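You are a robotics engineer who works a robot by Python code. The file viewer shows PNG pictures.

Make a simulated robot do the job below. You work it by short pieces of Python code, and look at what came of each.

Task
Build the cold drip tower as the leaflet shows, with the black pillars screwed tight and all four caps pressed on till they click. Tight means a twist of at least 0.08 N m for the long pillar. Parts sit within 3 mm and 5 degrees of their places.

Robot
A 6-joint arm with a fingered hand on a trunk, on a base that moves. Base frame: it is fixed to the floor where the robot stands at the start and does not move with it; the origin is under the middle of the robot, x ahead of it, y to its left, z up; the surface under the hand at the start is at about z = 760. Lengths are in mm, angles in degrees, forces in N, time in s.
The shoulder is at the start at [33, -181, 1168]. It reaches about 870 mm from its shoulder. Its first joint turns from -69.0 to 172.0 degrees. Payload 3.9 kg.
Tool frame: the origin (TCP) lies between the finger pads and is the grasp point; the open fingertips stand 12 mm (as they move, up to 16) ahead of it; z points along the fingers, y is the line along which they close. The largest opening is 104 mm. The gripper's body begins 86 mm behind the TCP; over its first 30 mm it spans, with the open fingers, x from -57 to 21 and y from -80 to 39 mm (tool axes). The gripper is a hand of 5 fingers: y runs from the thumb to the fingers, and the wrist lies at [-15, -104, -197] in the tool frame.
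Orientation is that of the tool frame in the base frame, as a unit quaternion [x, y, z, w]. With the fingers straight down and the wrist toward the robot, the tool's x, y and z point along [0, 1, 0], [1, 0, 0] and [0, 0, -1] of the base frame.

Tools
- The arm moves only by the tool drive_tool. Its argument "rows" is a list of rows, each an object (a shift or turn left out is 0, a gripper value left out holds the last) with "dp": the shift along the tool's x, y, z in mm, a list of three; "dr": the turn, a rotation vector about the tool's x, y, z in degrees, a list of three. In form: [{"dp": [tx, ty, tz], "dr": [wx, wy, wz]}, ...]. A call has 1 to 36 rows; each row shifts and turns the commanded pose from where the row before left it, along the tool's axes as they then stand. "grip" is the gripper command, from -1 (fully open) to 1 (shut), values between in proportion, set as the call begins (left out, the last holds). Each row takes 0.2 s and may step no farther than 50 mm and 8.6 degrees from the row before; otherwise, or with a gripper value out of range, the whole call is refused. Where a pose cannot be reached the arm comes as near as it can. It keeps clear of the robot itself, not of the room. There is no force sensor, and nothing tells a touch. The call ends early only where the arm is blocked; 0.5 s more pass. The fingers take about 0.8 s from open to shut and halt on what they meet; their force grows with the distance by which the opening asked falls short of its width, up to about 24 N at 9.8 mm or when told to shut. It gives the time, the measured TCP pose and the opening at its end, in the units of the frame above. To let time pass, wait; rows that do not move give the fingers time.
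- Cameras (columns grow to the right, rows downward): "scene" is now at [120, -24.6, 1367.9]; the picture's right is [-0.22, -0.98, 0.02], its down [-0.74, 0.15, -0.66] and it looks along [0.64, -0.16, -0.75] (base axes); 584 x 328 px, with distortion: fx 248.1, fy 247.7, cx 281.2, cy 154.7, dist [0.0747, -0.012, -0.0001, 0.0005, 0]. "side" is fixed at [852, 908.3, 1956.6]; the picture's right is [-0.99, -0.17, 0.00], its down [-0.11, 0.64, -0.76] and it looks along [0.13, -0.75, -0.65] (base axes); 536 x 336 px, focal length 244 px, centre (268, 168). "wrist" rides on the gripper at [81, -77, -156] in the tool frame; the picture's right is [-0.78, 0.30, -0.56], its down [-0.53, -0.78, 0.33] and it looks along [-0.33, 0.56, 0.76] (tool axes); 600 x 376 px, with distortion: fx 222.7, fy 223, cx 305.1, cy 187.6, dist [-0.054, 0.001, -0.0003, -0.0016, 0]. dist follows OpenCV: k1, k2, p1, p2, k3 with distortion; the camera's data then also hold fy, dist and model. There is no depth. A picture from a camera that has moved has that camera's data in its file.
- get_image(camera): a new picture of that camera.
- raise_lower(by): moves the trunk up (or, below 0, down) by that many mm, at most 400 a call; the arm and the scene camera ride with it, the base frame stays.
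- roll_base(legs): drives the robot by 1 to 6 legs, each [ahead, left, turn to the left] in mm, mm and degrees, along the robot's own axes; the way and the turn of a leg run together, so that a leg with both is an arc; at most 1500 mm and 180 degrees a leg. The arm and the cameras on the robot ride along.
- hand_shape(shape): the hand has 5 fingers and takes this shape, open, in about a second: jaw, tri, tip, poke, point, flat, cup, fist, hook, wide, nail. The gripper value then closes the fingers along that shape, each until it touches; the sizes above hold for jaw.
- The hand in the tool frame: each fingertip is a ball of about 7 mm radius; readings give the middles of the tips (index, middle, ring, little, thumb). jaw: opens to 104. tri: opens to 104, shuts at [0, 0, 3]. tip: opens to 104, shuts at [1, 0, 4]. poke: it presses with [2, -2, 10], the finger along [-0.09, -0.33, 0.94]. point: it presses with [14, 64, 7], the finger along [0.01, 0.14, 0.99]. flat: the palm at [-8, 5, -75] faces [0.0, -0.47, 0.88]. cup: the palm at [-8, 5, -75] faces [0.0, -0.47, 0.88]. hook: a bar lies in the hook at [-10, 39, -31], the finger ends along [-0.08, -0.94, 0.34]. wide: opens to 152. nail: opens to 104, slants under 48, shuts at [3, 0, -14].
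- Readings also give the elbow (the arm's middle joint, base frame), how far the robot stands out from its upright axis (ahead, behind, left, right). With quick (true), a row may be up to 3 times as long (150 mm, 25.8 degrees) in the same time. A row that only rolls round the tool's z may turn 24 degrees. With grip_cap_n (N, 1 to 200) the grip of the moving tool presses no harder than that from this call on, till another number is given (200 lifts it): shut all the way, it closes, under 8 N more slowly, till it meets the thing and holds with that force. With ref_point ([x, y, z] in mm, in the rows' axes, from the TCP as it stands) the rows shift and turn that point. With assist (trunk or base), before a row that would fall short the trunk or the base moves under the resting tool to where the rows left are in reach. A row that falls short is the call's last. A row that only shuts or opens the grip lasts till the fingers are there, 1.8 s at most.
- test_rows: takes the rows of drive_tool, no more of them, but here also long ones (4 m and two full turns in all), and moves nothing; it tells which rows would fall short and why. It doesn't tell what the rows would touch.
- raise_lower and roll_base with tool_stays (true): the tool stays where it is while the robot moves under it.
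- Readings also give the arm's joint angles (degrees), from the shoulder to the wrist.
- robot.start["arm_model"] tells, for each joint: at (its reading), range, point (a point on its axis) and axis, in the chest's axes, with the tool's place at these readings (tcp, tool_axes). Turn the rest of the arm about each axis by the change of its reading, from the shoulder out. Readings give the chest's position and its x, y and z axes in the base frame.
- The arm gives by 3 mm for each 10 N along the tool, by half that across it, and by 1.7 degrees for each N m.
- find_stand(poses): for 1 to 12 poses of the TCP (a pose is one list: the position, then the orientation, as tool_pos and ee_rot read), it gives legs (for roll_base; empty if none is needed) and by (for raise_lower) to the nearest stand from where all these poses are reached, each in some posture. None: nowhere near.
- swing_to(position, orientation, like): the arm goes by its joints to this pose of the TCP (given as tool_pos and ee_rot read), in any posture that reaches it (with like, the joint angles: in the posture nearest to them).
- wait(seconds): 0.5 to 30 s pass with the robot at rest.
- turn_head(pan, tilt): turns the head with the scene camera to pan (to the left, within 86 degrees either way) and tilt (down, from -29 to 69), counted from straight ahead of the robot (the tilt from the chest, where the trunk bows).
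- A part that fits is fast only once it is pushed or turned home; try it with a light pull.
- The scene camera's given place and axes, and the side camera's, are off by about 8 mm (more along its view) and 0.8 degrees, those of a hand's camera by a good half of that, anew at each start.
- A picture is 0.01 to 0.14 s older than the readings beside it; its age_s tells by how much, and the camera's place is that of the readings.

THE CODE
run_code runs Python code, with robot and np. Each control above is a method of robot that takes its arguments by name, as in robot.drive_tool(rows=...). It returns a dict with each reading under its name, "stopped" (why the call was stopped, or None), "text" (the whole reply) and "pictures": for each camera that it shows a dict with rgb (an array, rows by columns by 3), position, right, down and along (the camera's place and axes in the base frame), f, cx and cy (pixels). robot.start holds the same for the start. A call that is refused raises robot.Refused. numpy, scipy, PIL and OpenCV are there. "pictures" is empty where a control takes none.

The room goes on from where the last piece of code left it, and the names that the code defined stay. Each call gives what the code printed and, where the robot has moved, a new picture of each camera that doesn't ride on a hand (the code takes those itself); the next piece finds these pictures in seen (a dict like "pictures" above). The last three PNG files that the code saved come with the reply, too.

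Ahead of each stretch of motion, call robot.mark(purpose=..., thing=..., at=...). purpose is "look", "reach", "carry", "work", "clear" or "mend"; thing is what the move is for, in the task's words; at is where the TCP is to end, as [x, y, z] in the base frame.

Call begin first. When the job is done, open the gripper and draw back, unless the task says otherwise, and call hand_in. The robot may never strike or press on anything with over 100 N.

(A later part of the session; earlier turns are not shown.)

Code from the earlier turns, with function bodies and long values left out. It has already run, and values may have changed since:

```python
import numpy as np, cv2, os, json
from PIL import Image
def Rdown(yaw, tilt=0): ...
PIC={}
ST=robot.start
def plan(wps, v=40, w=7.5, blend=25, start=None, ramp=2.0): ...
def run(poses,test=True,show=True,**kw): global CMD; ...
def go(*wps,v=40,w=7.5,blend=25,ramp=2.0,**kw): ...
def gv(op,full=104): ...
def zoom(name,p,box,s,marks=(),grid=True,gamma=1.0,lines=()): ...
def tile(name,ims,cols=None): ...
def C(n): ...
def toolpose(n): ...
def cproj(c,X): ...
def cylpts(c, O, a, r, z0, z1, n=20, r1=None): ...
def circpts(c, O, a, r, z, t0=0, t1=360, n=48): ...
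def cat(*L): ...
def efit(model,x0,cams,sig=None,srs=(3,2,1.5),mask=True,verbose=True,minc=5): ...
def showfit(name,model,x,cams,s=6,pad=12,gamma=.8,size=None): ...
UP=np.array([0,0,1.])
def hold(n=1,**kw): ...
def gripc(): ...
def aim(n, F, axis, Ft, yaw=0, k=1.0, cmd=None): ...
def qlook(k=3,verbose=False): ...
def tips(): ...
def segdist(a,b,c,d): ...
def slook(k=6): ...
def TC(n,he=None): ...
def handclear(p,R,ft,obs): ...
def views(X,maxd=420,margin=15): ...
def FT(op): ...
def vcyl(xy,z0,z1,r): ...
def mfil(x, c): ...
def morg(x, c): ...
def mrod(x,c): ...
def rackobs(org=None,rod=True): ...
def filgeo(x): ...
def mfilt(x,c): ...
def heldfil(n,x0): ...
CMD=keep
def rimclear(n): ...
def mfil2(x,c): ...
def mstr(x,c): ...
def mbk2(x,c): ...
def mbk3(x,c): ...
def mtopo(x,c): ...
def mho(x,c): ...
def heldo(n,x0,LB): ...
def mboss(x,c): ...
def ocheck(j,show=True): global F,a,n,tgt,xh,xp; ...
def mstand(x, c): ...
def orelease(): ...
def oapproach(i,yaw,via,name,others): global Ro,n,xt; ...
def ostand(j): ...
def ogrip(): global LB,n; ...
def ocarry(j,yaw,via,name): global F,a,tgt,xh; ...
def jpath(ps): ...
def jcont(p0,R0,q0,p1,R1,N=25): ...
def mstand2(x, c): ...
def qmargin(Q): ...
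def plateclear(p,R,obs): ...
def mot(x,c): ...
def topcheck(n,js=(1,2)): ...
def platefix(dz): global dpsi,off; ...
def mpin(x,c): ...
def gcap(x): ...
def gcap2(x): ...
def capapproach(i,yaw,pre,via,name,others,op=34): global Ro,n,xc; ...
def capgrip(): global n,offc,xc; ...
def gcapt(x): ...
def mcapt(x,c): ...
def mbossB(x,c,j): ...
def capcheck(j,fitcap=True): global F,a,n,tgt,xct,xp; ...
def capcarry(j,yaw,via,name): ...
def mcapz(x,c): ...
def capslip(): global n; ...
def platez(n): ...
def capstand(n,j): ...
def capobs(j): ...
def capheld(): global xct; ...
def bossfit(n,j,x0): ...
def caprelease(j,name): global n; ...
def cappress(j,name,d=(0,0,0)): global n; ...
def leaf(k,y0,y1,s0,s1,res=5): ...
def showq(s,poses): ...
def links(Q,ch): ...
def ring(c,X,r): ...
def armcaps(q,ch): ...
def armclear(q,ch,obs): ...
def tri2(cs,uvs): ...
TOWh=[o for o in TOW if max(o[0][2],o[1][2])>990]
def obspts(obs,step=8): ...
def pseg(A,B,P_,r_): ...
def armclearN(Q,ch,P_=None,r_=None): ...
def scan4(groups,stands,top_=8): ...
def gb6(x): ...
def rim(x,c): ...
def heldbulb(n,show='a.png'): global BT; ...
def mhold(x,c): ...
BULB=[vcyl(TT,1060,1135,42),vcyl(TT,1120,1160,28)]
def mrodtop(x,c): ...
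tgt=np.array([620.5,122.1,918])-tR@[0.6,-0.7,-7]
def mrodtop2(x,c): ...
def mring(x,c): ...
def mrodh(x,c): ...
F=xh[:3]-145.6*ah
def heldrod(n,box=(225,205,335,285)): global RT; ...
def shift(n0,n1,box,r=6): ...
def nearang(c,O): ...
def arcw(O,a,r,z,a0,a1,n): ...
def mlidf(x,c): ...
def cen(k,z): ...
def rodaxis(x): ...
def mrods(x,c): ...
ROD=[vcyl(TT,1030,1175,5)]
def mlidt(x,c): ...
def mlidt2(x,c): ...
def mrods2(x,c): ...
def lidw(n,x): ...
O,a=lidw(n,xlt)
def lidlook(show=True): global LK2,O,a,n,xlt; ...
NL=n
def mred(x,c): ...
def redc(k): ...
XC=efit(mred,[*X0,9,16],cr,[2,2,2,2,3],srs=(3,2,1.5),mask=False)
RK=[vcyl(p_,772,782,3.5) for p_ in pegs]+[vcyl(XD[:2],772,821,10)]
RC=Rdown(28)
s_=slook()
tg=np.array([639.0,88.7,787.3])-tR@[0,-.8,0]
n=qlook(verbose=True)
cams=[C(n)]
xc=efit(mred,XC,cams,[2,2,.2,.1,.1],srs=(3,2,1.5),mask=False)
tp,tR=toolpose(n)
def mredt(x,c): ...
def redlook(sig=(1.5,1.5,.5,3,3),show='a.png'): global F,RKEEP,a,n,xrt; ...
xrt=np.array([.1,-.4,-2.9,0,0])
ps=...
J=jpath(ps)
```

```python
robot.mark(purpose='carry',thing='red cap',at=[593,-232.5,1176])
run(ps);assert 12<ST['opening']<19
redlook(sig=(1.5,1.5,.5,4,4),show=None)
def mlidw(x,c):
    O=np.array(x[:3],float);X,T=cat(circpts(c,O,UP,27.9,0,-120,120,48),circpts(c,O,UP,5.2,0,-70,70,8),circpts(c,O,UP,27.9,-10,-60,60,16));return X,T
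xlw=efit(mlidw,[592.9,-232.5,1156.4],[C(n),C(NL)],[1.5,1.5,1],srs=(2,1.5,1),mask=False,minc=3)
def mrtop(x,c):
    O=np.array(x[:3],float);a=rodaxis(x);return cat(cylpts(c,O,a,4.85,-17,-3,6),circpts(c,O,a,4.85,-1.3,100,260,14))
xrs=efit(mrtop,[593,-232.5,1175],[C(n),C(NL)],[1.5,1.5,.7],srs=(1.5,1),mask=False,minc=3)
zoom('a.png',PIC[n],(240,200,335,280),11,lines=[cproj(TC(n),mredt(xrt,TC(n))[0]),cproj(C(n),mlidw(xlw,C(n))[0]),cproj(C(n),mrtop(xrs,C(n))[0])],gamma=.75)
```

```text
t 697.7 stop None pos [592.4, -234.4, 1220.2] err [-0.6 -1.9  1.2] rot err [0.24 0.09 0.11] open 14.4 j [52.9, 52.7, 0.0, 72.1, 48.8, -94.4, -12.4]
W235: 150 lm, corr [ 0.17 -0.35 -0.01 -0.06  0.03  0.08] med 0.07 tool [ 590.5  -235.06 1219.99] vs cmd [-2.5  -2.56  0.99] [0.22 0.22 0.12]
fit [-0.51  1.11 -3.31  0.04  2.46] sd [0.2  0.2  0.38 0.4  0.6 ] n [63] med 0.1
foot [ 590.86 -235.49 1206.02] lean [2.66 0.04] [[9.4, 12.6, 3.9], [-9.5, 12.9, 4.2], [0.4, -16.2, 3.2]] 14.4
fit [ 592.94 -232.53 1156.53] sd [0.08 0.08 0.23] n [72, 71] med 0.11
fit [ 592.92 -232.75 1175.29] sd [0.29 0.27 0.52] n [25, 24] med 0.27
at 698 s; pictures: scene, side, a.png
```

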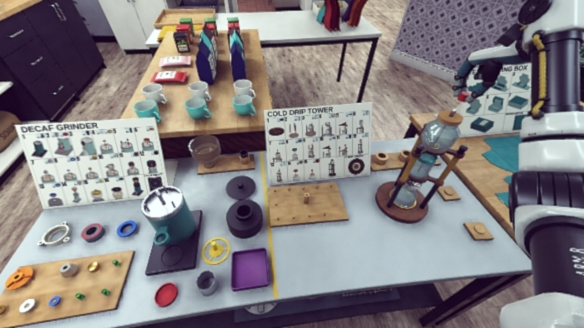

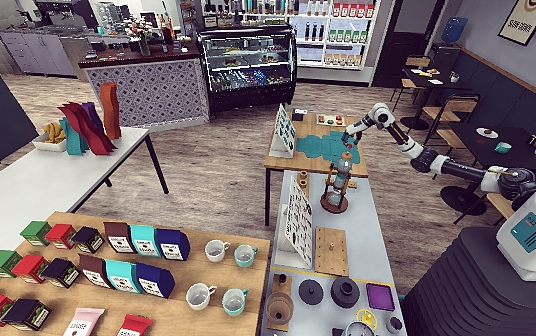

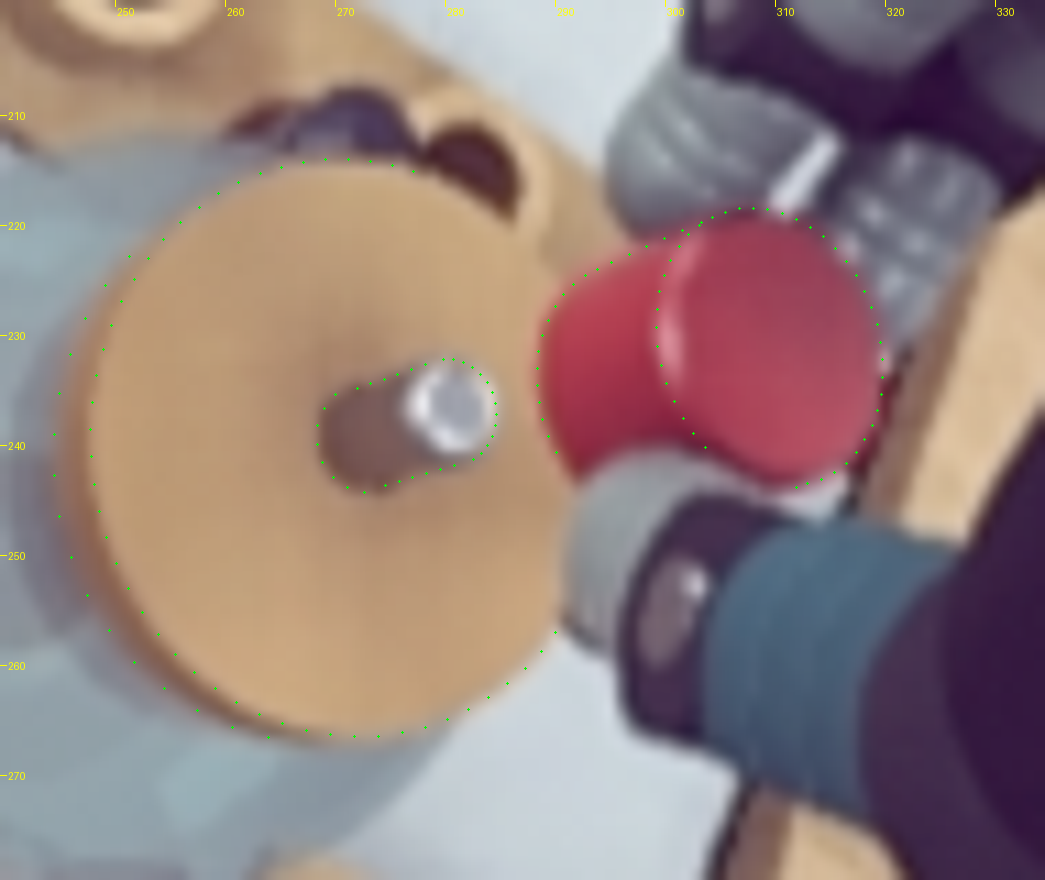

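```python
RTOP=np.array([592.9,-232.7,1175.2]);LID0=xlw.copy()
p,R=aim(n,F,a,RTOP+[-.4,-.4,3.2],k=.85)
go((p+[0,0,12],R),(p,R),v=8,blend=4)
def redrel():
    global tgt
    redlook(sig=(1.5,1.5,.4,3,3),show=None)
    def ml(x,c):
        X,T=mlidw(x,c);uv=cproj(c,X);k=np.ones(len(X),bool);k[48:56]=False;k&=KL;return X[k],T[k]
    globals()['KL']=np.ones(72,bool);uv=cproj(C(n),mlidw(LID0,C(n))[0]);globals()['KL']=(uv[:,0]<282)|((uv[:,1]<212)&(uv[:,0]<292))
    x=efit(ml,LID0,[C(n)],[1.5,1.5,.2],srs=(2,1.5,1),mask=False,minc=3);tgt=RTOP+x-LID0;print('foot - rod top',F-tgt)
    zoom('a.png',PIC[n],(240,195,335,280),11,lines=[cproj(TC(n),mredt(xrt,TC(n))[0]),cproj(C(n),ml(x,C(n))[0])],gamma=.75)
redrel()
```

```text
t 699.2 stop None pos [592.9, -232.3, 1191.4] err [-1.19 -2.18  0.04] rot err [0.05 0.32 0.19] open 14.4 j [44.3, 55.6, 0.0, 76.2, 53.6, -87.0, -9.7]
W236: 146 lm, corr [-0.03 -1.71 -0.65 -0.01  0.06  0.03] med 0.07 tool [ 592.83 -233.11 1192.18] vs cmd [-1.26 -3.    0.82] [-0.06  0.34  0.16]
fit [-0.41  0.93 -3.54 -0.16  2.67] sd [0.18 0.17 0.32 0.38 0.57] n [64] med 0.14
foot [ 593.45 -233.47 1178.45] lean [0.75 0.1 ] [[9.4, 12.6, 3.9], [-9.5, 12.9, 4.2], [0.4, -16.2, 3.2]] 14.4
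fit [ 593.47 -232.33 1156.58] sd [0.09 0.09 0.19] n [49] med 0.12
foot - rod top [ 0.02 -0.97  3.2 ]
at 699 s; pictures: scene, side, a.png
```

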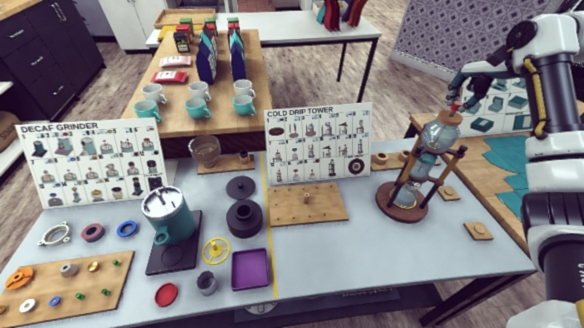

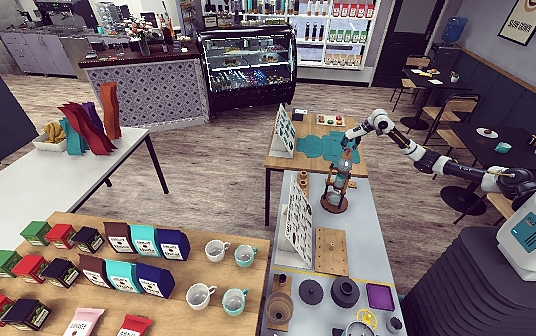

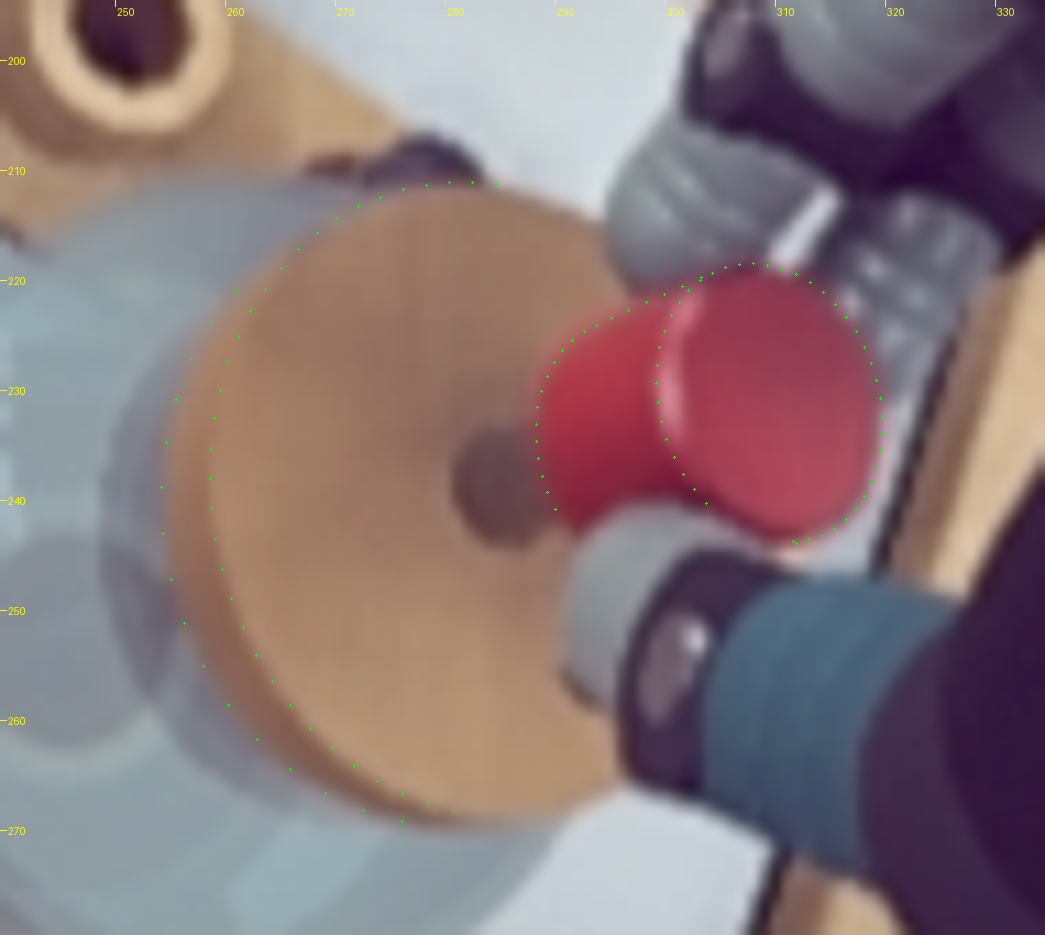

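```python
p=CMD[0]+[-.1,.8,0]
go((p+[0,0,-1.5],CMD[1]),(p+[0,0,-10],CMD[1]),v=2.5,blend=0)
redrel()
```

```text
t 700.6 stop None pos [593.7, -230.8, 1182.5] err [-0.29 -1.48  1.14] rot err [-0.11  0.15  0.1 ] open 16.1 j [42.6, 55.8, 0.0, 76.7, 54.1, -85.7, -9.3]
W237: 139 lm, corr [ 0.11 -1.66  0.45 -0.04 -0.02  0.05] med 0.07 tool [ 592.96 -231.88 1182.91] vs cmd [-1.03 -2.57  1.55] [-0.03  0.24  0.17]
fit [-0.07  0.62 -3.95 -0.59  0.86] sd [0.19 0.18 0.33 0.41 0.62] n [64] med 0.17
foot [ 593.78 -231.75 1169.59] lean [-1.12 -0.52] [[9.4, 12.6, 3.9], [-9.0, 13.1, 3.2], [0.4, -16.2, 3.2]] 16.1
fit [ 592.96 -232.34 1156.51] sd [0.1  0.08 0.19] n [48] med 0.09
foot - rod top [ 0.86  0.76 -5.6 ]
at 701 s; pictures: scene, side, a.png
```

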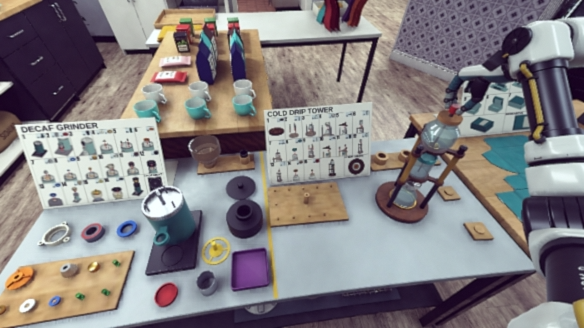

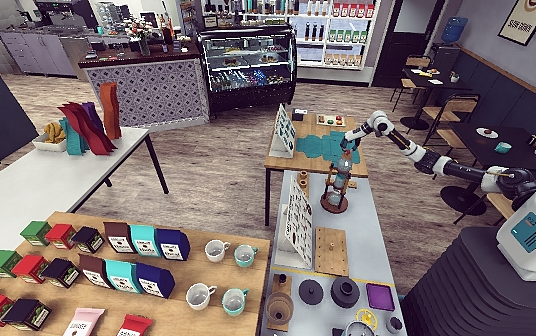

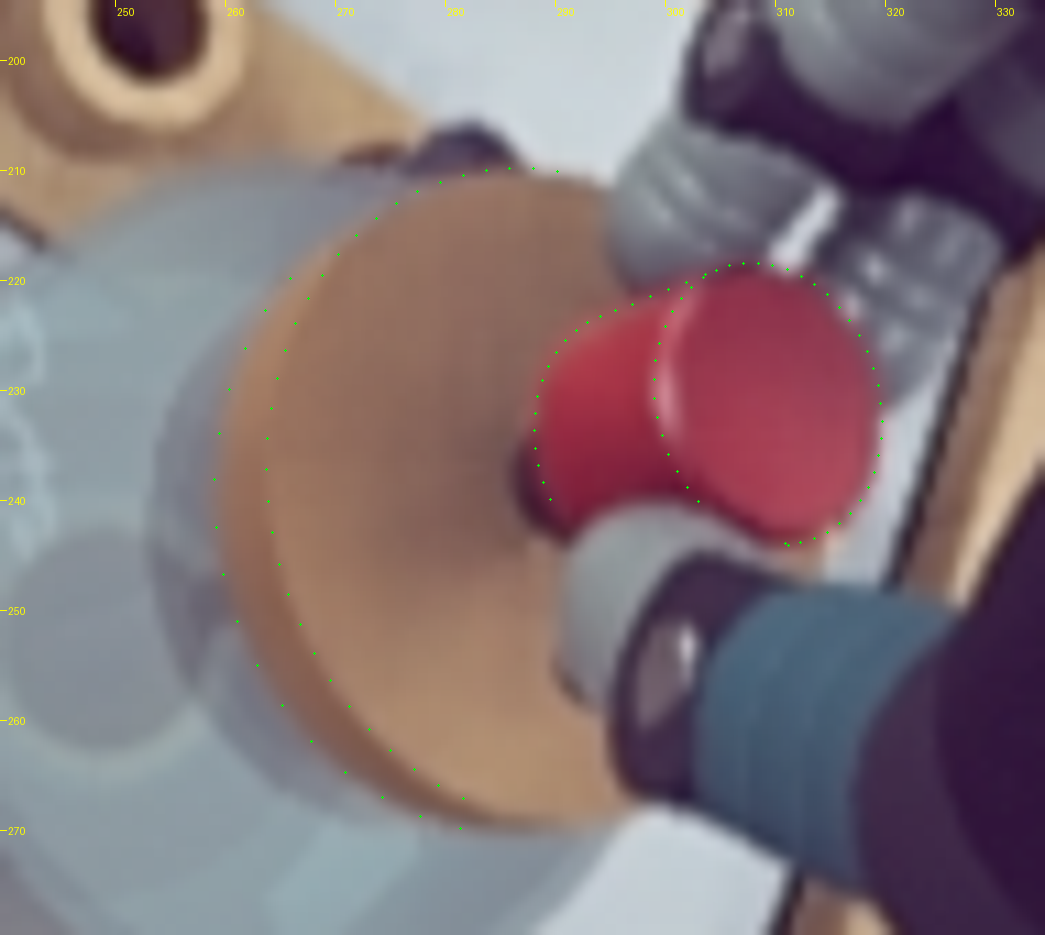

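```python
robot.mark(purpose='work',thing='red cap',at=[593,-232.5,1174])
go((CMD[0]+[-.5,-.5,-8],CMD[1]),v=3)
xrt[2]-=.3
redlook(sig=(1,1,2,2,2))
```

```text
t 701.8 stop None pos [592.2, -231.4, 1176.7] err [-1.29 -1.58  3.34] rot err [ 0.06 -0.01  0.03] open 16.5 j [41.2, 56.2, 0.0, 77.0, 54.7, -84.4, -9.1]
W238: 139 lm, corr [-0.65 -1.3   0.55  0.02  0.11  0.04] med 0.07 tool [ 592.28 -231.9  1177.23] vs cmd [-1.2  -2.09  3.87] [-0.07  0.06  0.17]
fit [ 0.04  0.6  -5.5   0.4   1.67] sd [0.27 0.25 0.5  0.41 0.63] n [63] med 0.13
foot [ 592.84 -231.98 1165.45] lean [-0.58  0.58] [[9.4, 12.6, 3.9], [-9.3, 12.6, 3.1], [0.0, -16.4, 2.4]] 16.5
at 702 s; pictures: scene, side, a.png
```

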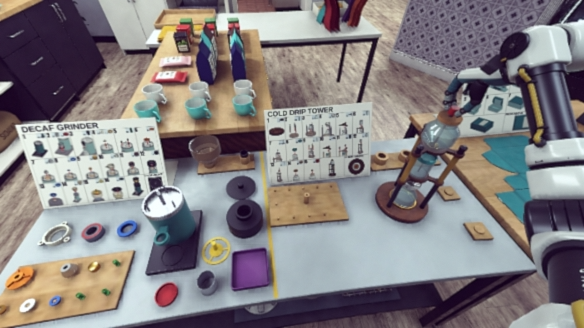

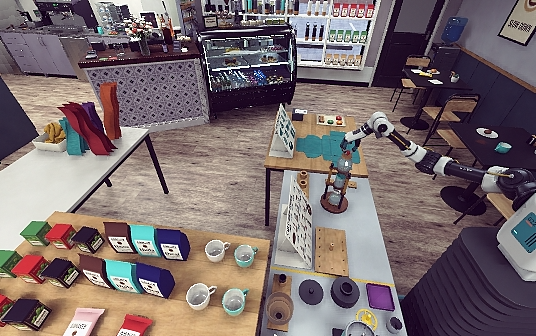

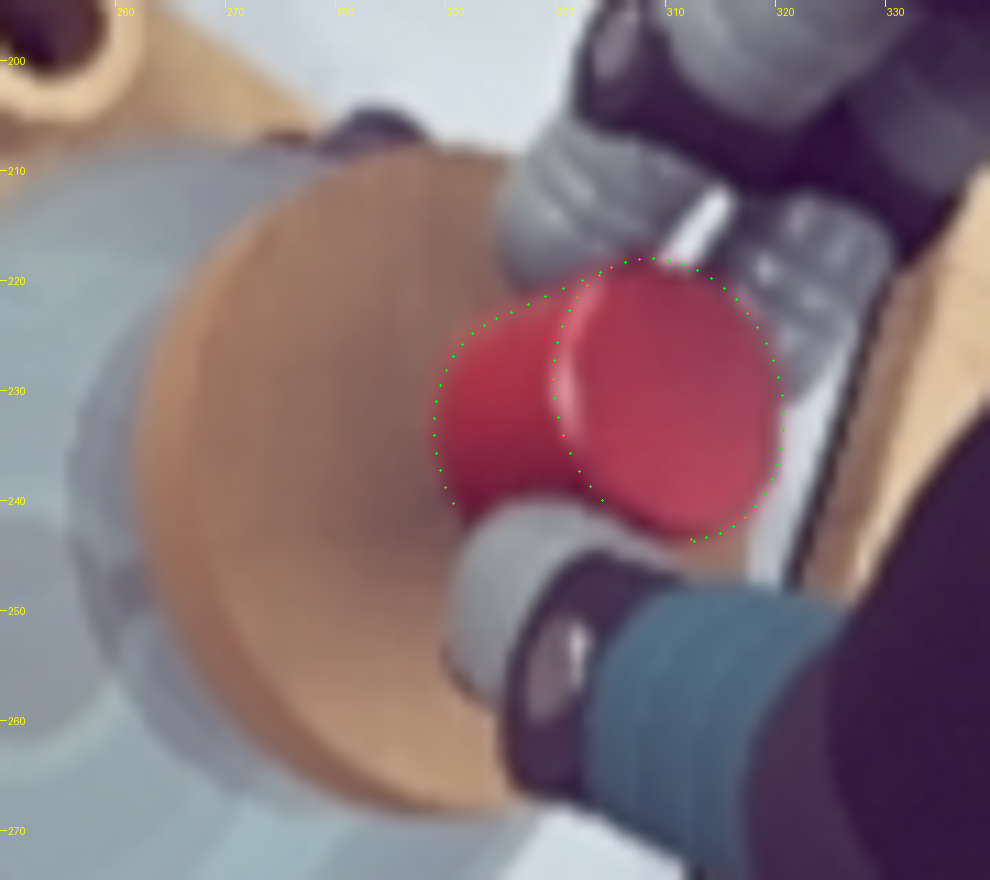

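```python
PZ=CMD[0].copy()
go((CMD[0]+[0,0,-7],CMD[1]),v=3,grip=1,grip_cap_n=12)
xrt[2]-=.8
redlook(sig=(1,1,2,2,2));nP=n
s_=slook();SP=s_;zoom('b.png',PIC[s_],(415,85,480,155),13)
```

```text
t 702.6 stop None pos [592.6, -231.2, 1174.2] err [-0.89 -1.38  7.84] rot err [-0.   -0.42  0.19] open 15.5 j [40.6, 56.3, 0.0, 77.0, 54.9, -83.6, -9.1]
W239: 141 lm, corr [-0.63 -0.65  0.43 -0.02  0.09  0.08] med 0.07 tool [ 592.24 -231.86 1175.44] vs cmd [-1.24 -2.04  9.08] [-0.17 -0.2   0.15]
fit [ 0.34  0.52 -6.91  1.15  2.43] sd [0.27 0.24 0.49 0.37 0.59] n [66] med 0.1
foot [ 592.48 -231.91 1165.07] lean [-0.14  1.49] [[9.5, 12.4, 2.6], [-9.3, 12.6, 3.1], [0.5, -15.1, 2.4]] 15.5
at 703 s; pictures: scene, side, a.png, b.png
```

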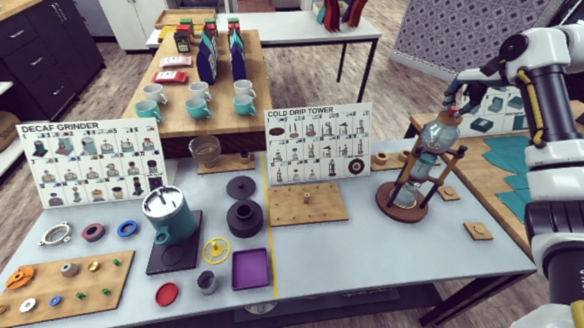

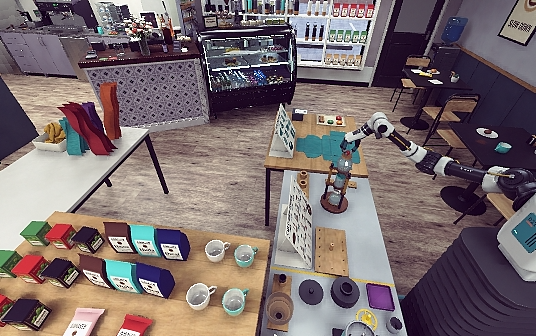

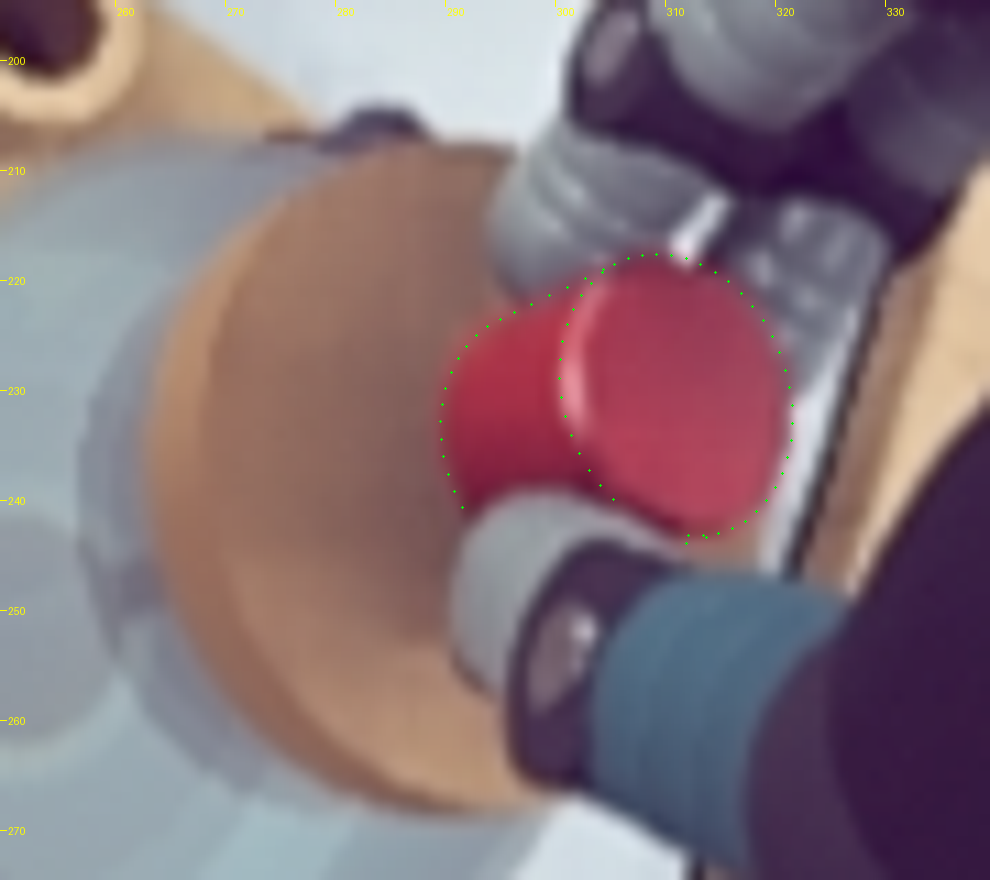

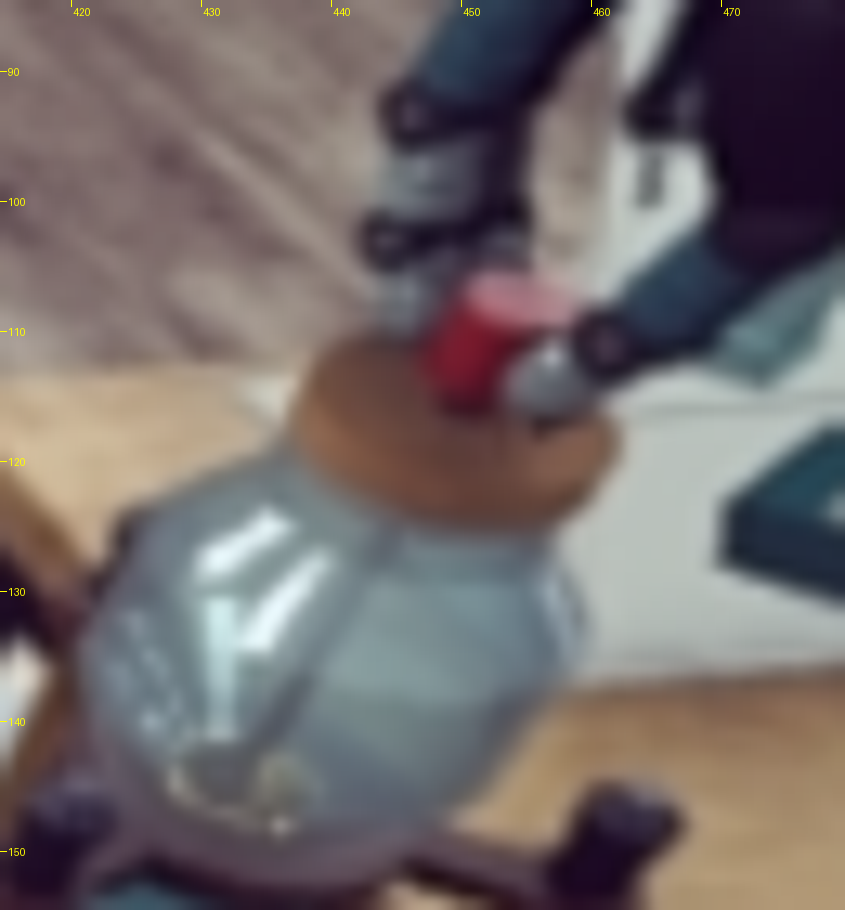

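```python
go((PZ+[0,0,1+3],CMD[1]),(PZ+[0,0,1+13],CMD[1]),v=5,blend=0,grip=1,grip_cap_n=8)
redlook(sig=(1,1,2,2,2))
s_=slook(10);SL=s_
def enh(k,box,s=14):
    a=np.asarray(PIC[k]['rgb']).astype(np.float32)[box[1]:box[3],box[0]:box[2]];a=np.clip((a-40)/(190-40),0,1)
    return Image.fromarray((a*255).astype(np.uint8)).resize(((box[2]-box[0])*s,(box[3]-box[1])*s),Image.BICUBIC)
tile('b.png',[enh(k,(420,92,472,152)) for k in(SP,SL)])
```

```text
t 704.2 stop None pos [593.5, -231.8, 1188.0] err [ 0.01 -1.98  0.64] rot err [-0.03  0.23  0.11] open 14.8 j [43.7, 55.6, 0.0, 76.3, 53.7, -86.5, -9.6]
W240: 142 lm, corr [ 0.37 -0.72 -0.28  0.02 -0.04 -0.05] med 0.08 tool [ 593.2  -232.95 1187.96] vs cmd [-0.28 -3.14  0.6 ] [-0.04  0.31  0.17]
fit [ 0.67  0.06 -5.86  0.63  2.01] sd [0.26 0.24 0.48 0.37 0.55] n [64] med 0.11
foot [ 593.   -232.53 1176.52] lean [-0.01  0.81] [[9.5, 12.4, 2.6], [-9.3, 12.6, 3.1], [-0.5, -16.4, 3.4]] 14.8
at 704 s; pictures: scene, side, a.png, b.png
```

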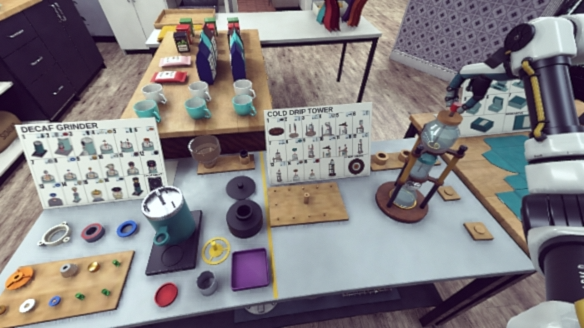

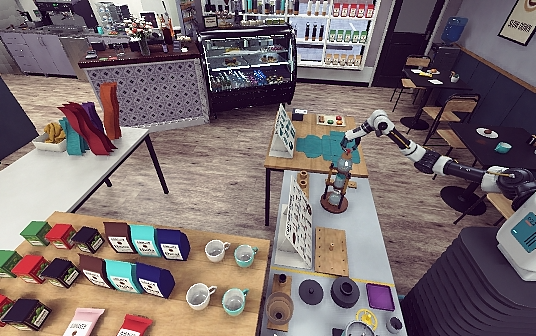

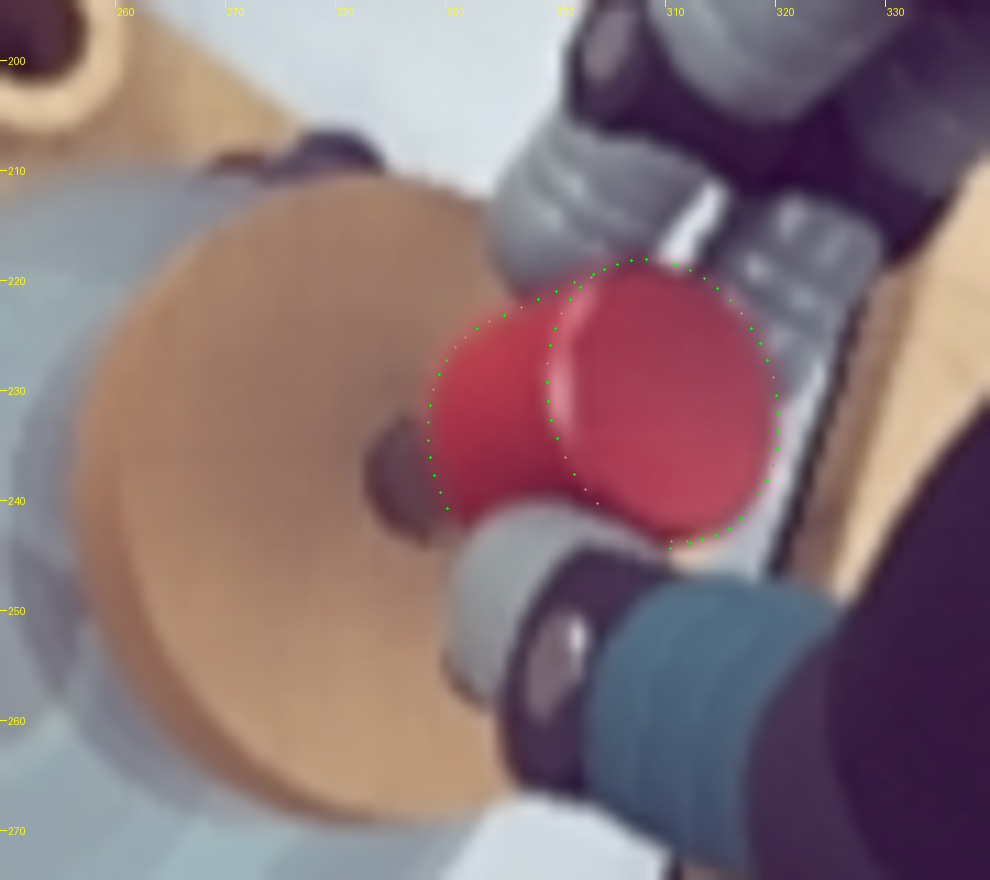

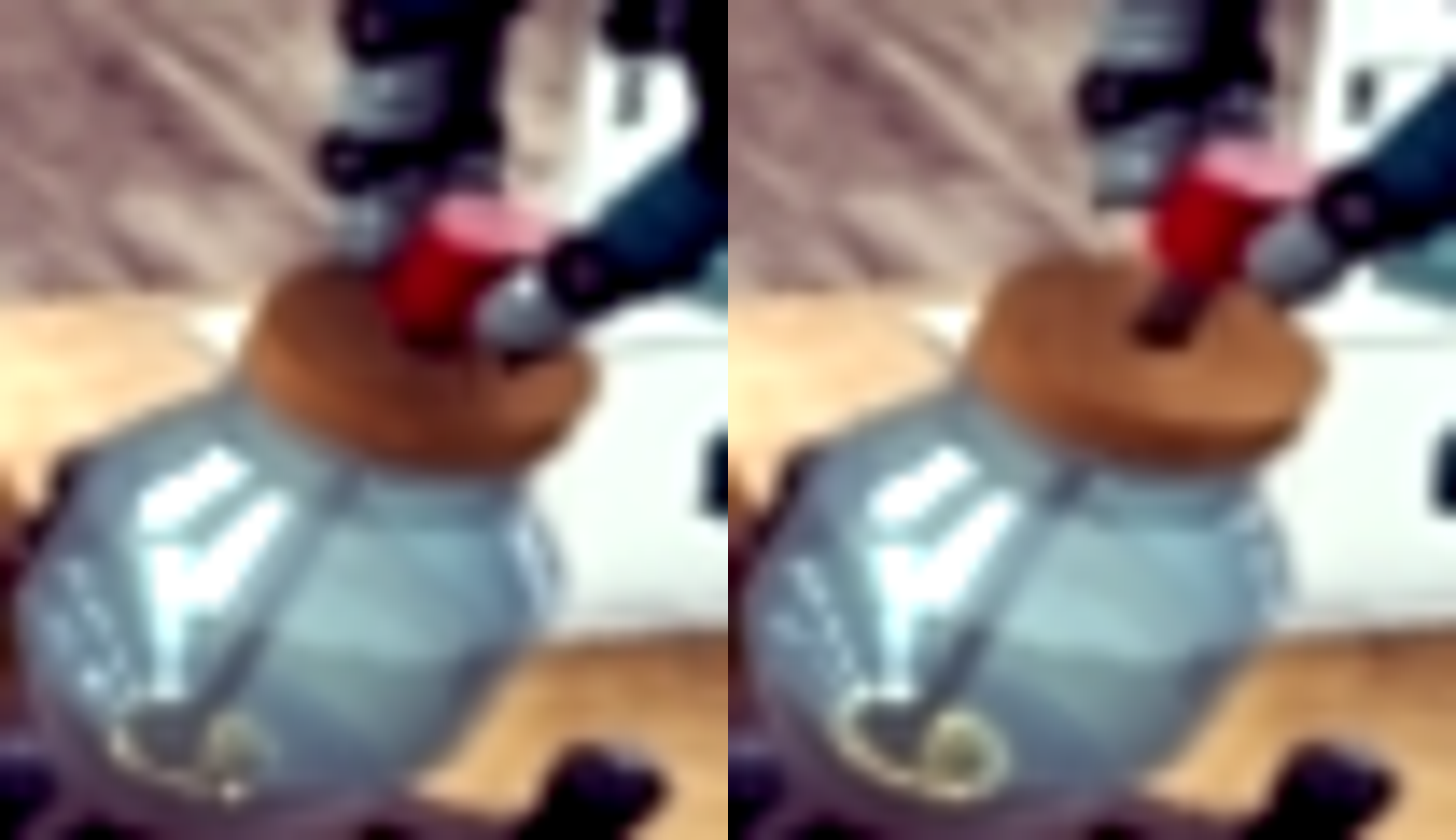

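```python
go((CMD[0]+[0,0.3,10],CMD[1]),v=5)
redlook(sig=(1,1,2,2,2))
s_=slook(10);SL2=s_
tile('b.png',[enh(k,(420,88,472,152)) for k in(SL,SL2)])
```

```text
t 705.2 stop None pos [594.1, -231.2, 1198.0] err [ 0.61 -1.68  0.64] rot err [0.06 0.16 0.11] open 14.8 j [45.2, 55.3, 0.0, 76.5, 53.2, -88.0, -9.5]
W241: 145 lm, corr [ 0.01 -0.7  -0.48  0.08  0.05  0.01] med 0.06 tool [ 593.28 -231.24 1197.88] vs cmd [-0.21 -1.72  0.52] [-0.03  0.29  0.21]
fit [ 0.75 -0.1  -6.04  1.15  1.37] sd [0.28 0.27 0.54 0.37 0.57] n [64] med 0.12
foot [ 593.11 -230.88 1186.62] lean [-0.72  1.25] [[9.5, 12.4, 2.6], [-9.3, 12.6, 3.1], [-0.5, -16.4, 3.4]] 14.8
at 705 s; pictures: scene, side, a.png, b.png
```

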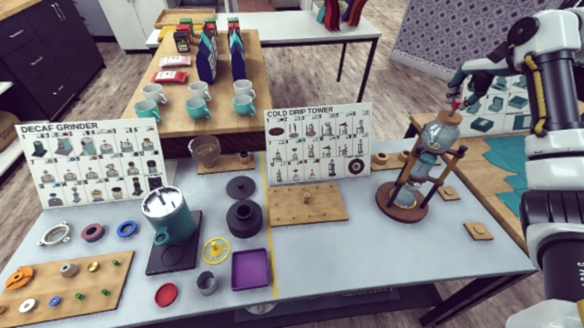

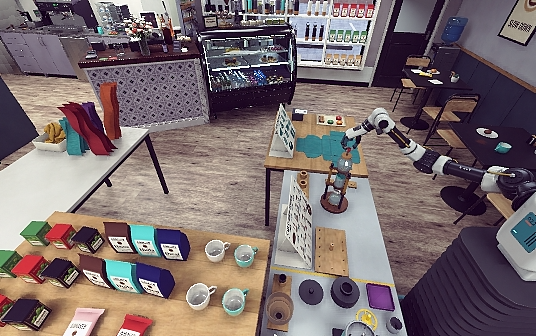

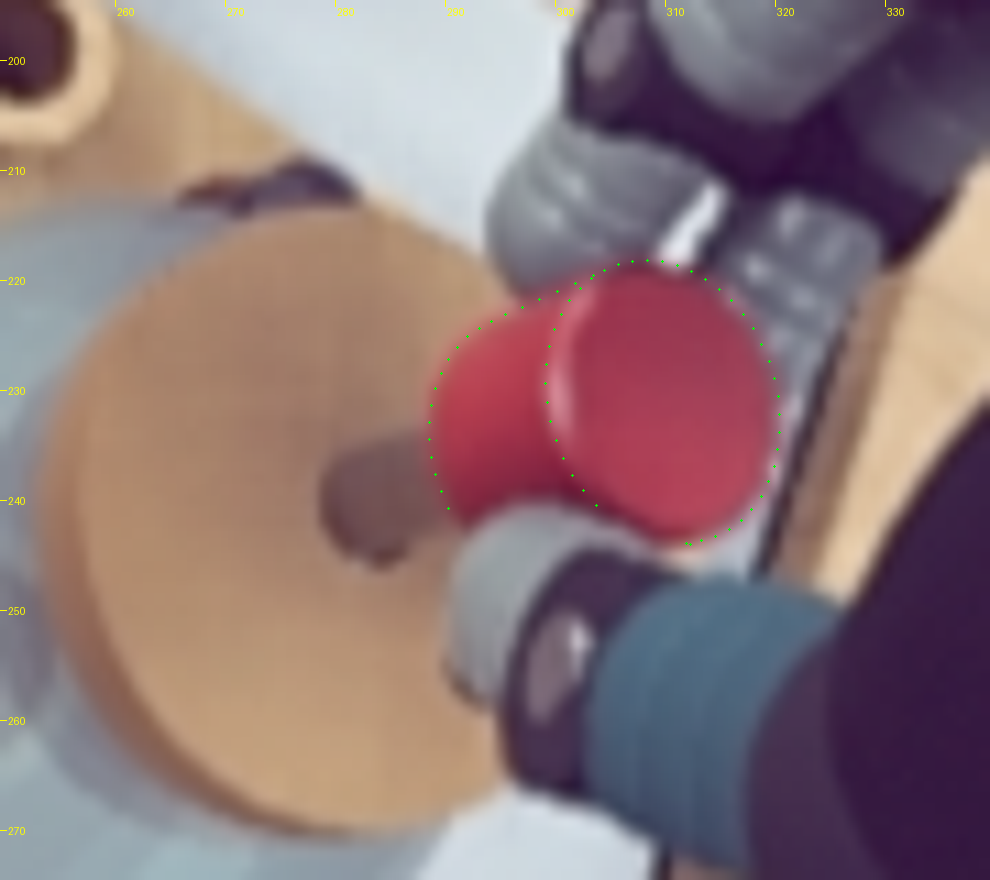

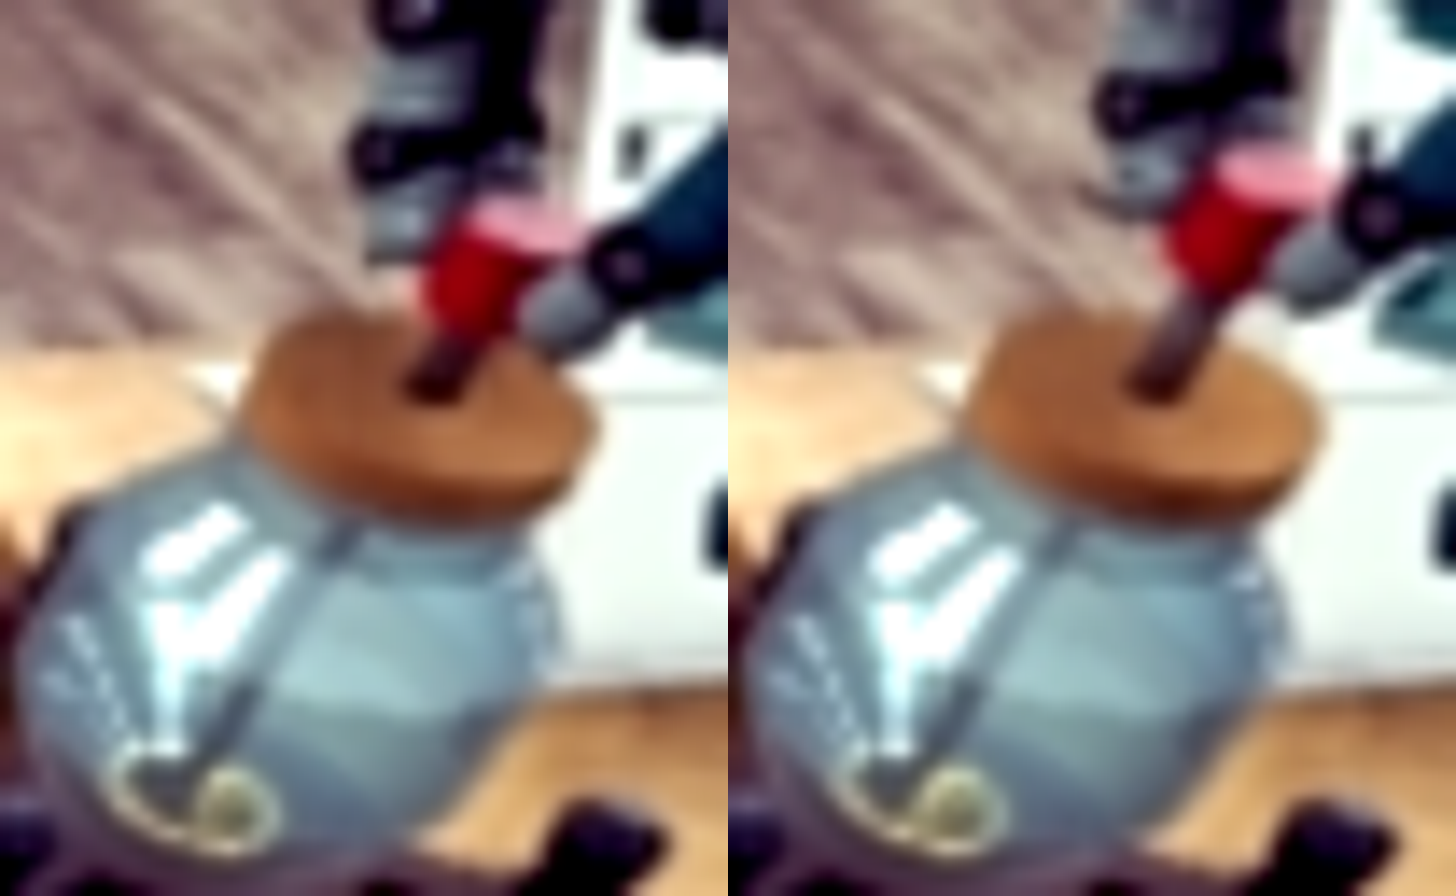

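```python
vv=views([757,-28,803],400);print(sorted(vv,key=lambda t:t[3]))
tile('a.png',[leaf(k,10,-95,0,100,7) for k in('W212','W213','W216','W204','W205','W232')],3)
```

```text
[('W185', 421, 289, 294, 30), ('W186', 421, 289, 294, 30), ('W36', 26, 143, 301, 58), ('W43', 30, 143, 301, 58), ('W44', 27, 143, 301, 59), ('W39', 31, 142, 302, 58), ('W88', 19, 145, 302, 59), ('W93', 28, 137, 302, 58), ('W94', 28, 137, 302, 58), ('W30', 31, 143, 303, 58), ('W33', 27, 145, 303, 58), ('W92', 25, 134, 303, 57), ('W24', 29, 143, 304, 58), ('W27', 30, 145, 304, 58), ('W184', 403, 290, 307, 34), ('W233', 429, 254, 308, 27), ('W234', 429, 255, 308, 27), ('W4', 316, 225, 316, 51), ('W5', 316, 226, 316, 51), ('W91', 76, 100, 318, 53), ('W140', 347, 281, 319, 46), ('W194', 427, 239, 328, 27), ('W195', 427, 239, 328, 27), ('W42', 124, 87, 329, 51), ('W232', 398, 255, 329, 34), ('W193', 411, 239, 339, 30), ('W203', 149, 156, 342, 51), ('W204', 149, 156, 342, 51), ('W71', 234, 64, 344, 28), ('W87', 154, 79, 344, 49), ('W139', 325, 279, 353, 51), ('W174', 447, 274, 357, 24), ('W175', 448, 274, 357, 24), ('W70', 237, 84, 362, 32), ('W72', 237, 97, 363, 35), ('W46', 361, 284, 367, 43), ('W173', 430, 274, 367, 28), ('W117', 28, 40, 368, 44), ('W41', 222, 82, 369, 44), ('W141', 310, 262, 369, 54), ('W202', 157, 175, 374, 55), ('W32', 248, 89, 381, 43), ('W35', 248, 89, 381, 42), ('W38', 249, 89, 381, 42), ('W29', 248, 90, 382, 43), ('W73', 280, 76, 382, 23), ('W9', 232, 94, 383, 43), ('W10', 231, 94, 383, 43), ('W23', 248, 90, 383, 43), ('W26', 248, 90, 383, 43), ('W45', 352, 282, 383, 45), ('W101', 272, 65, 383, 35), ('W14', 247, 91, 384, 43), ('W16', 248, 90, 384, 43), ('W19', 247, 91, 384, 43), ('W21', 248, 90, 384, 43), ('W12', 247, 91, 385, 43), ('W8', 230, 97, 389, 44), ('W100', 268, 70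, 389, 37), ('W7', 228, 99, 390, 44), ('W205', 161, 181, 392, 57), ('W214', 363, 323, 392, 42), ('W215', 363, 323, 392, 42), ('W213', 364, 325, 394, 42), ('W108', 267, 77, 398, 38)]
at 705 s; pictures: none, as the robot has not moved
```

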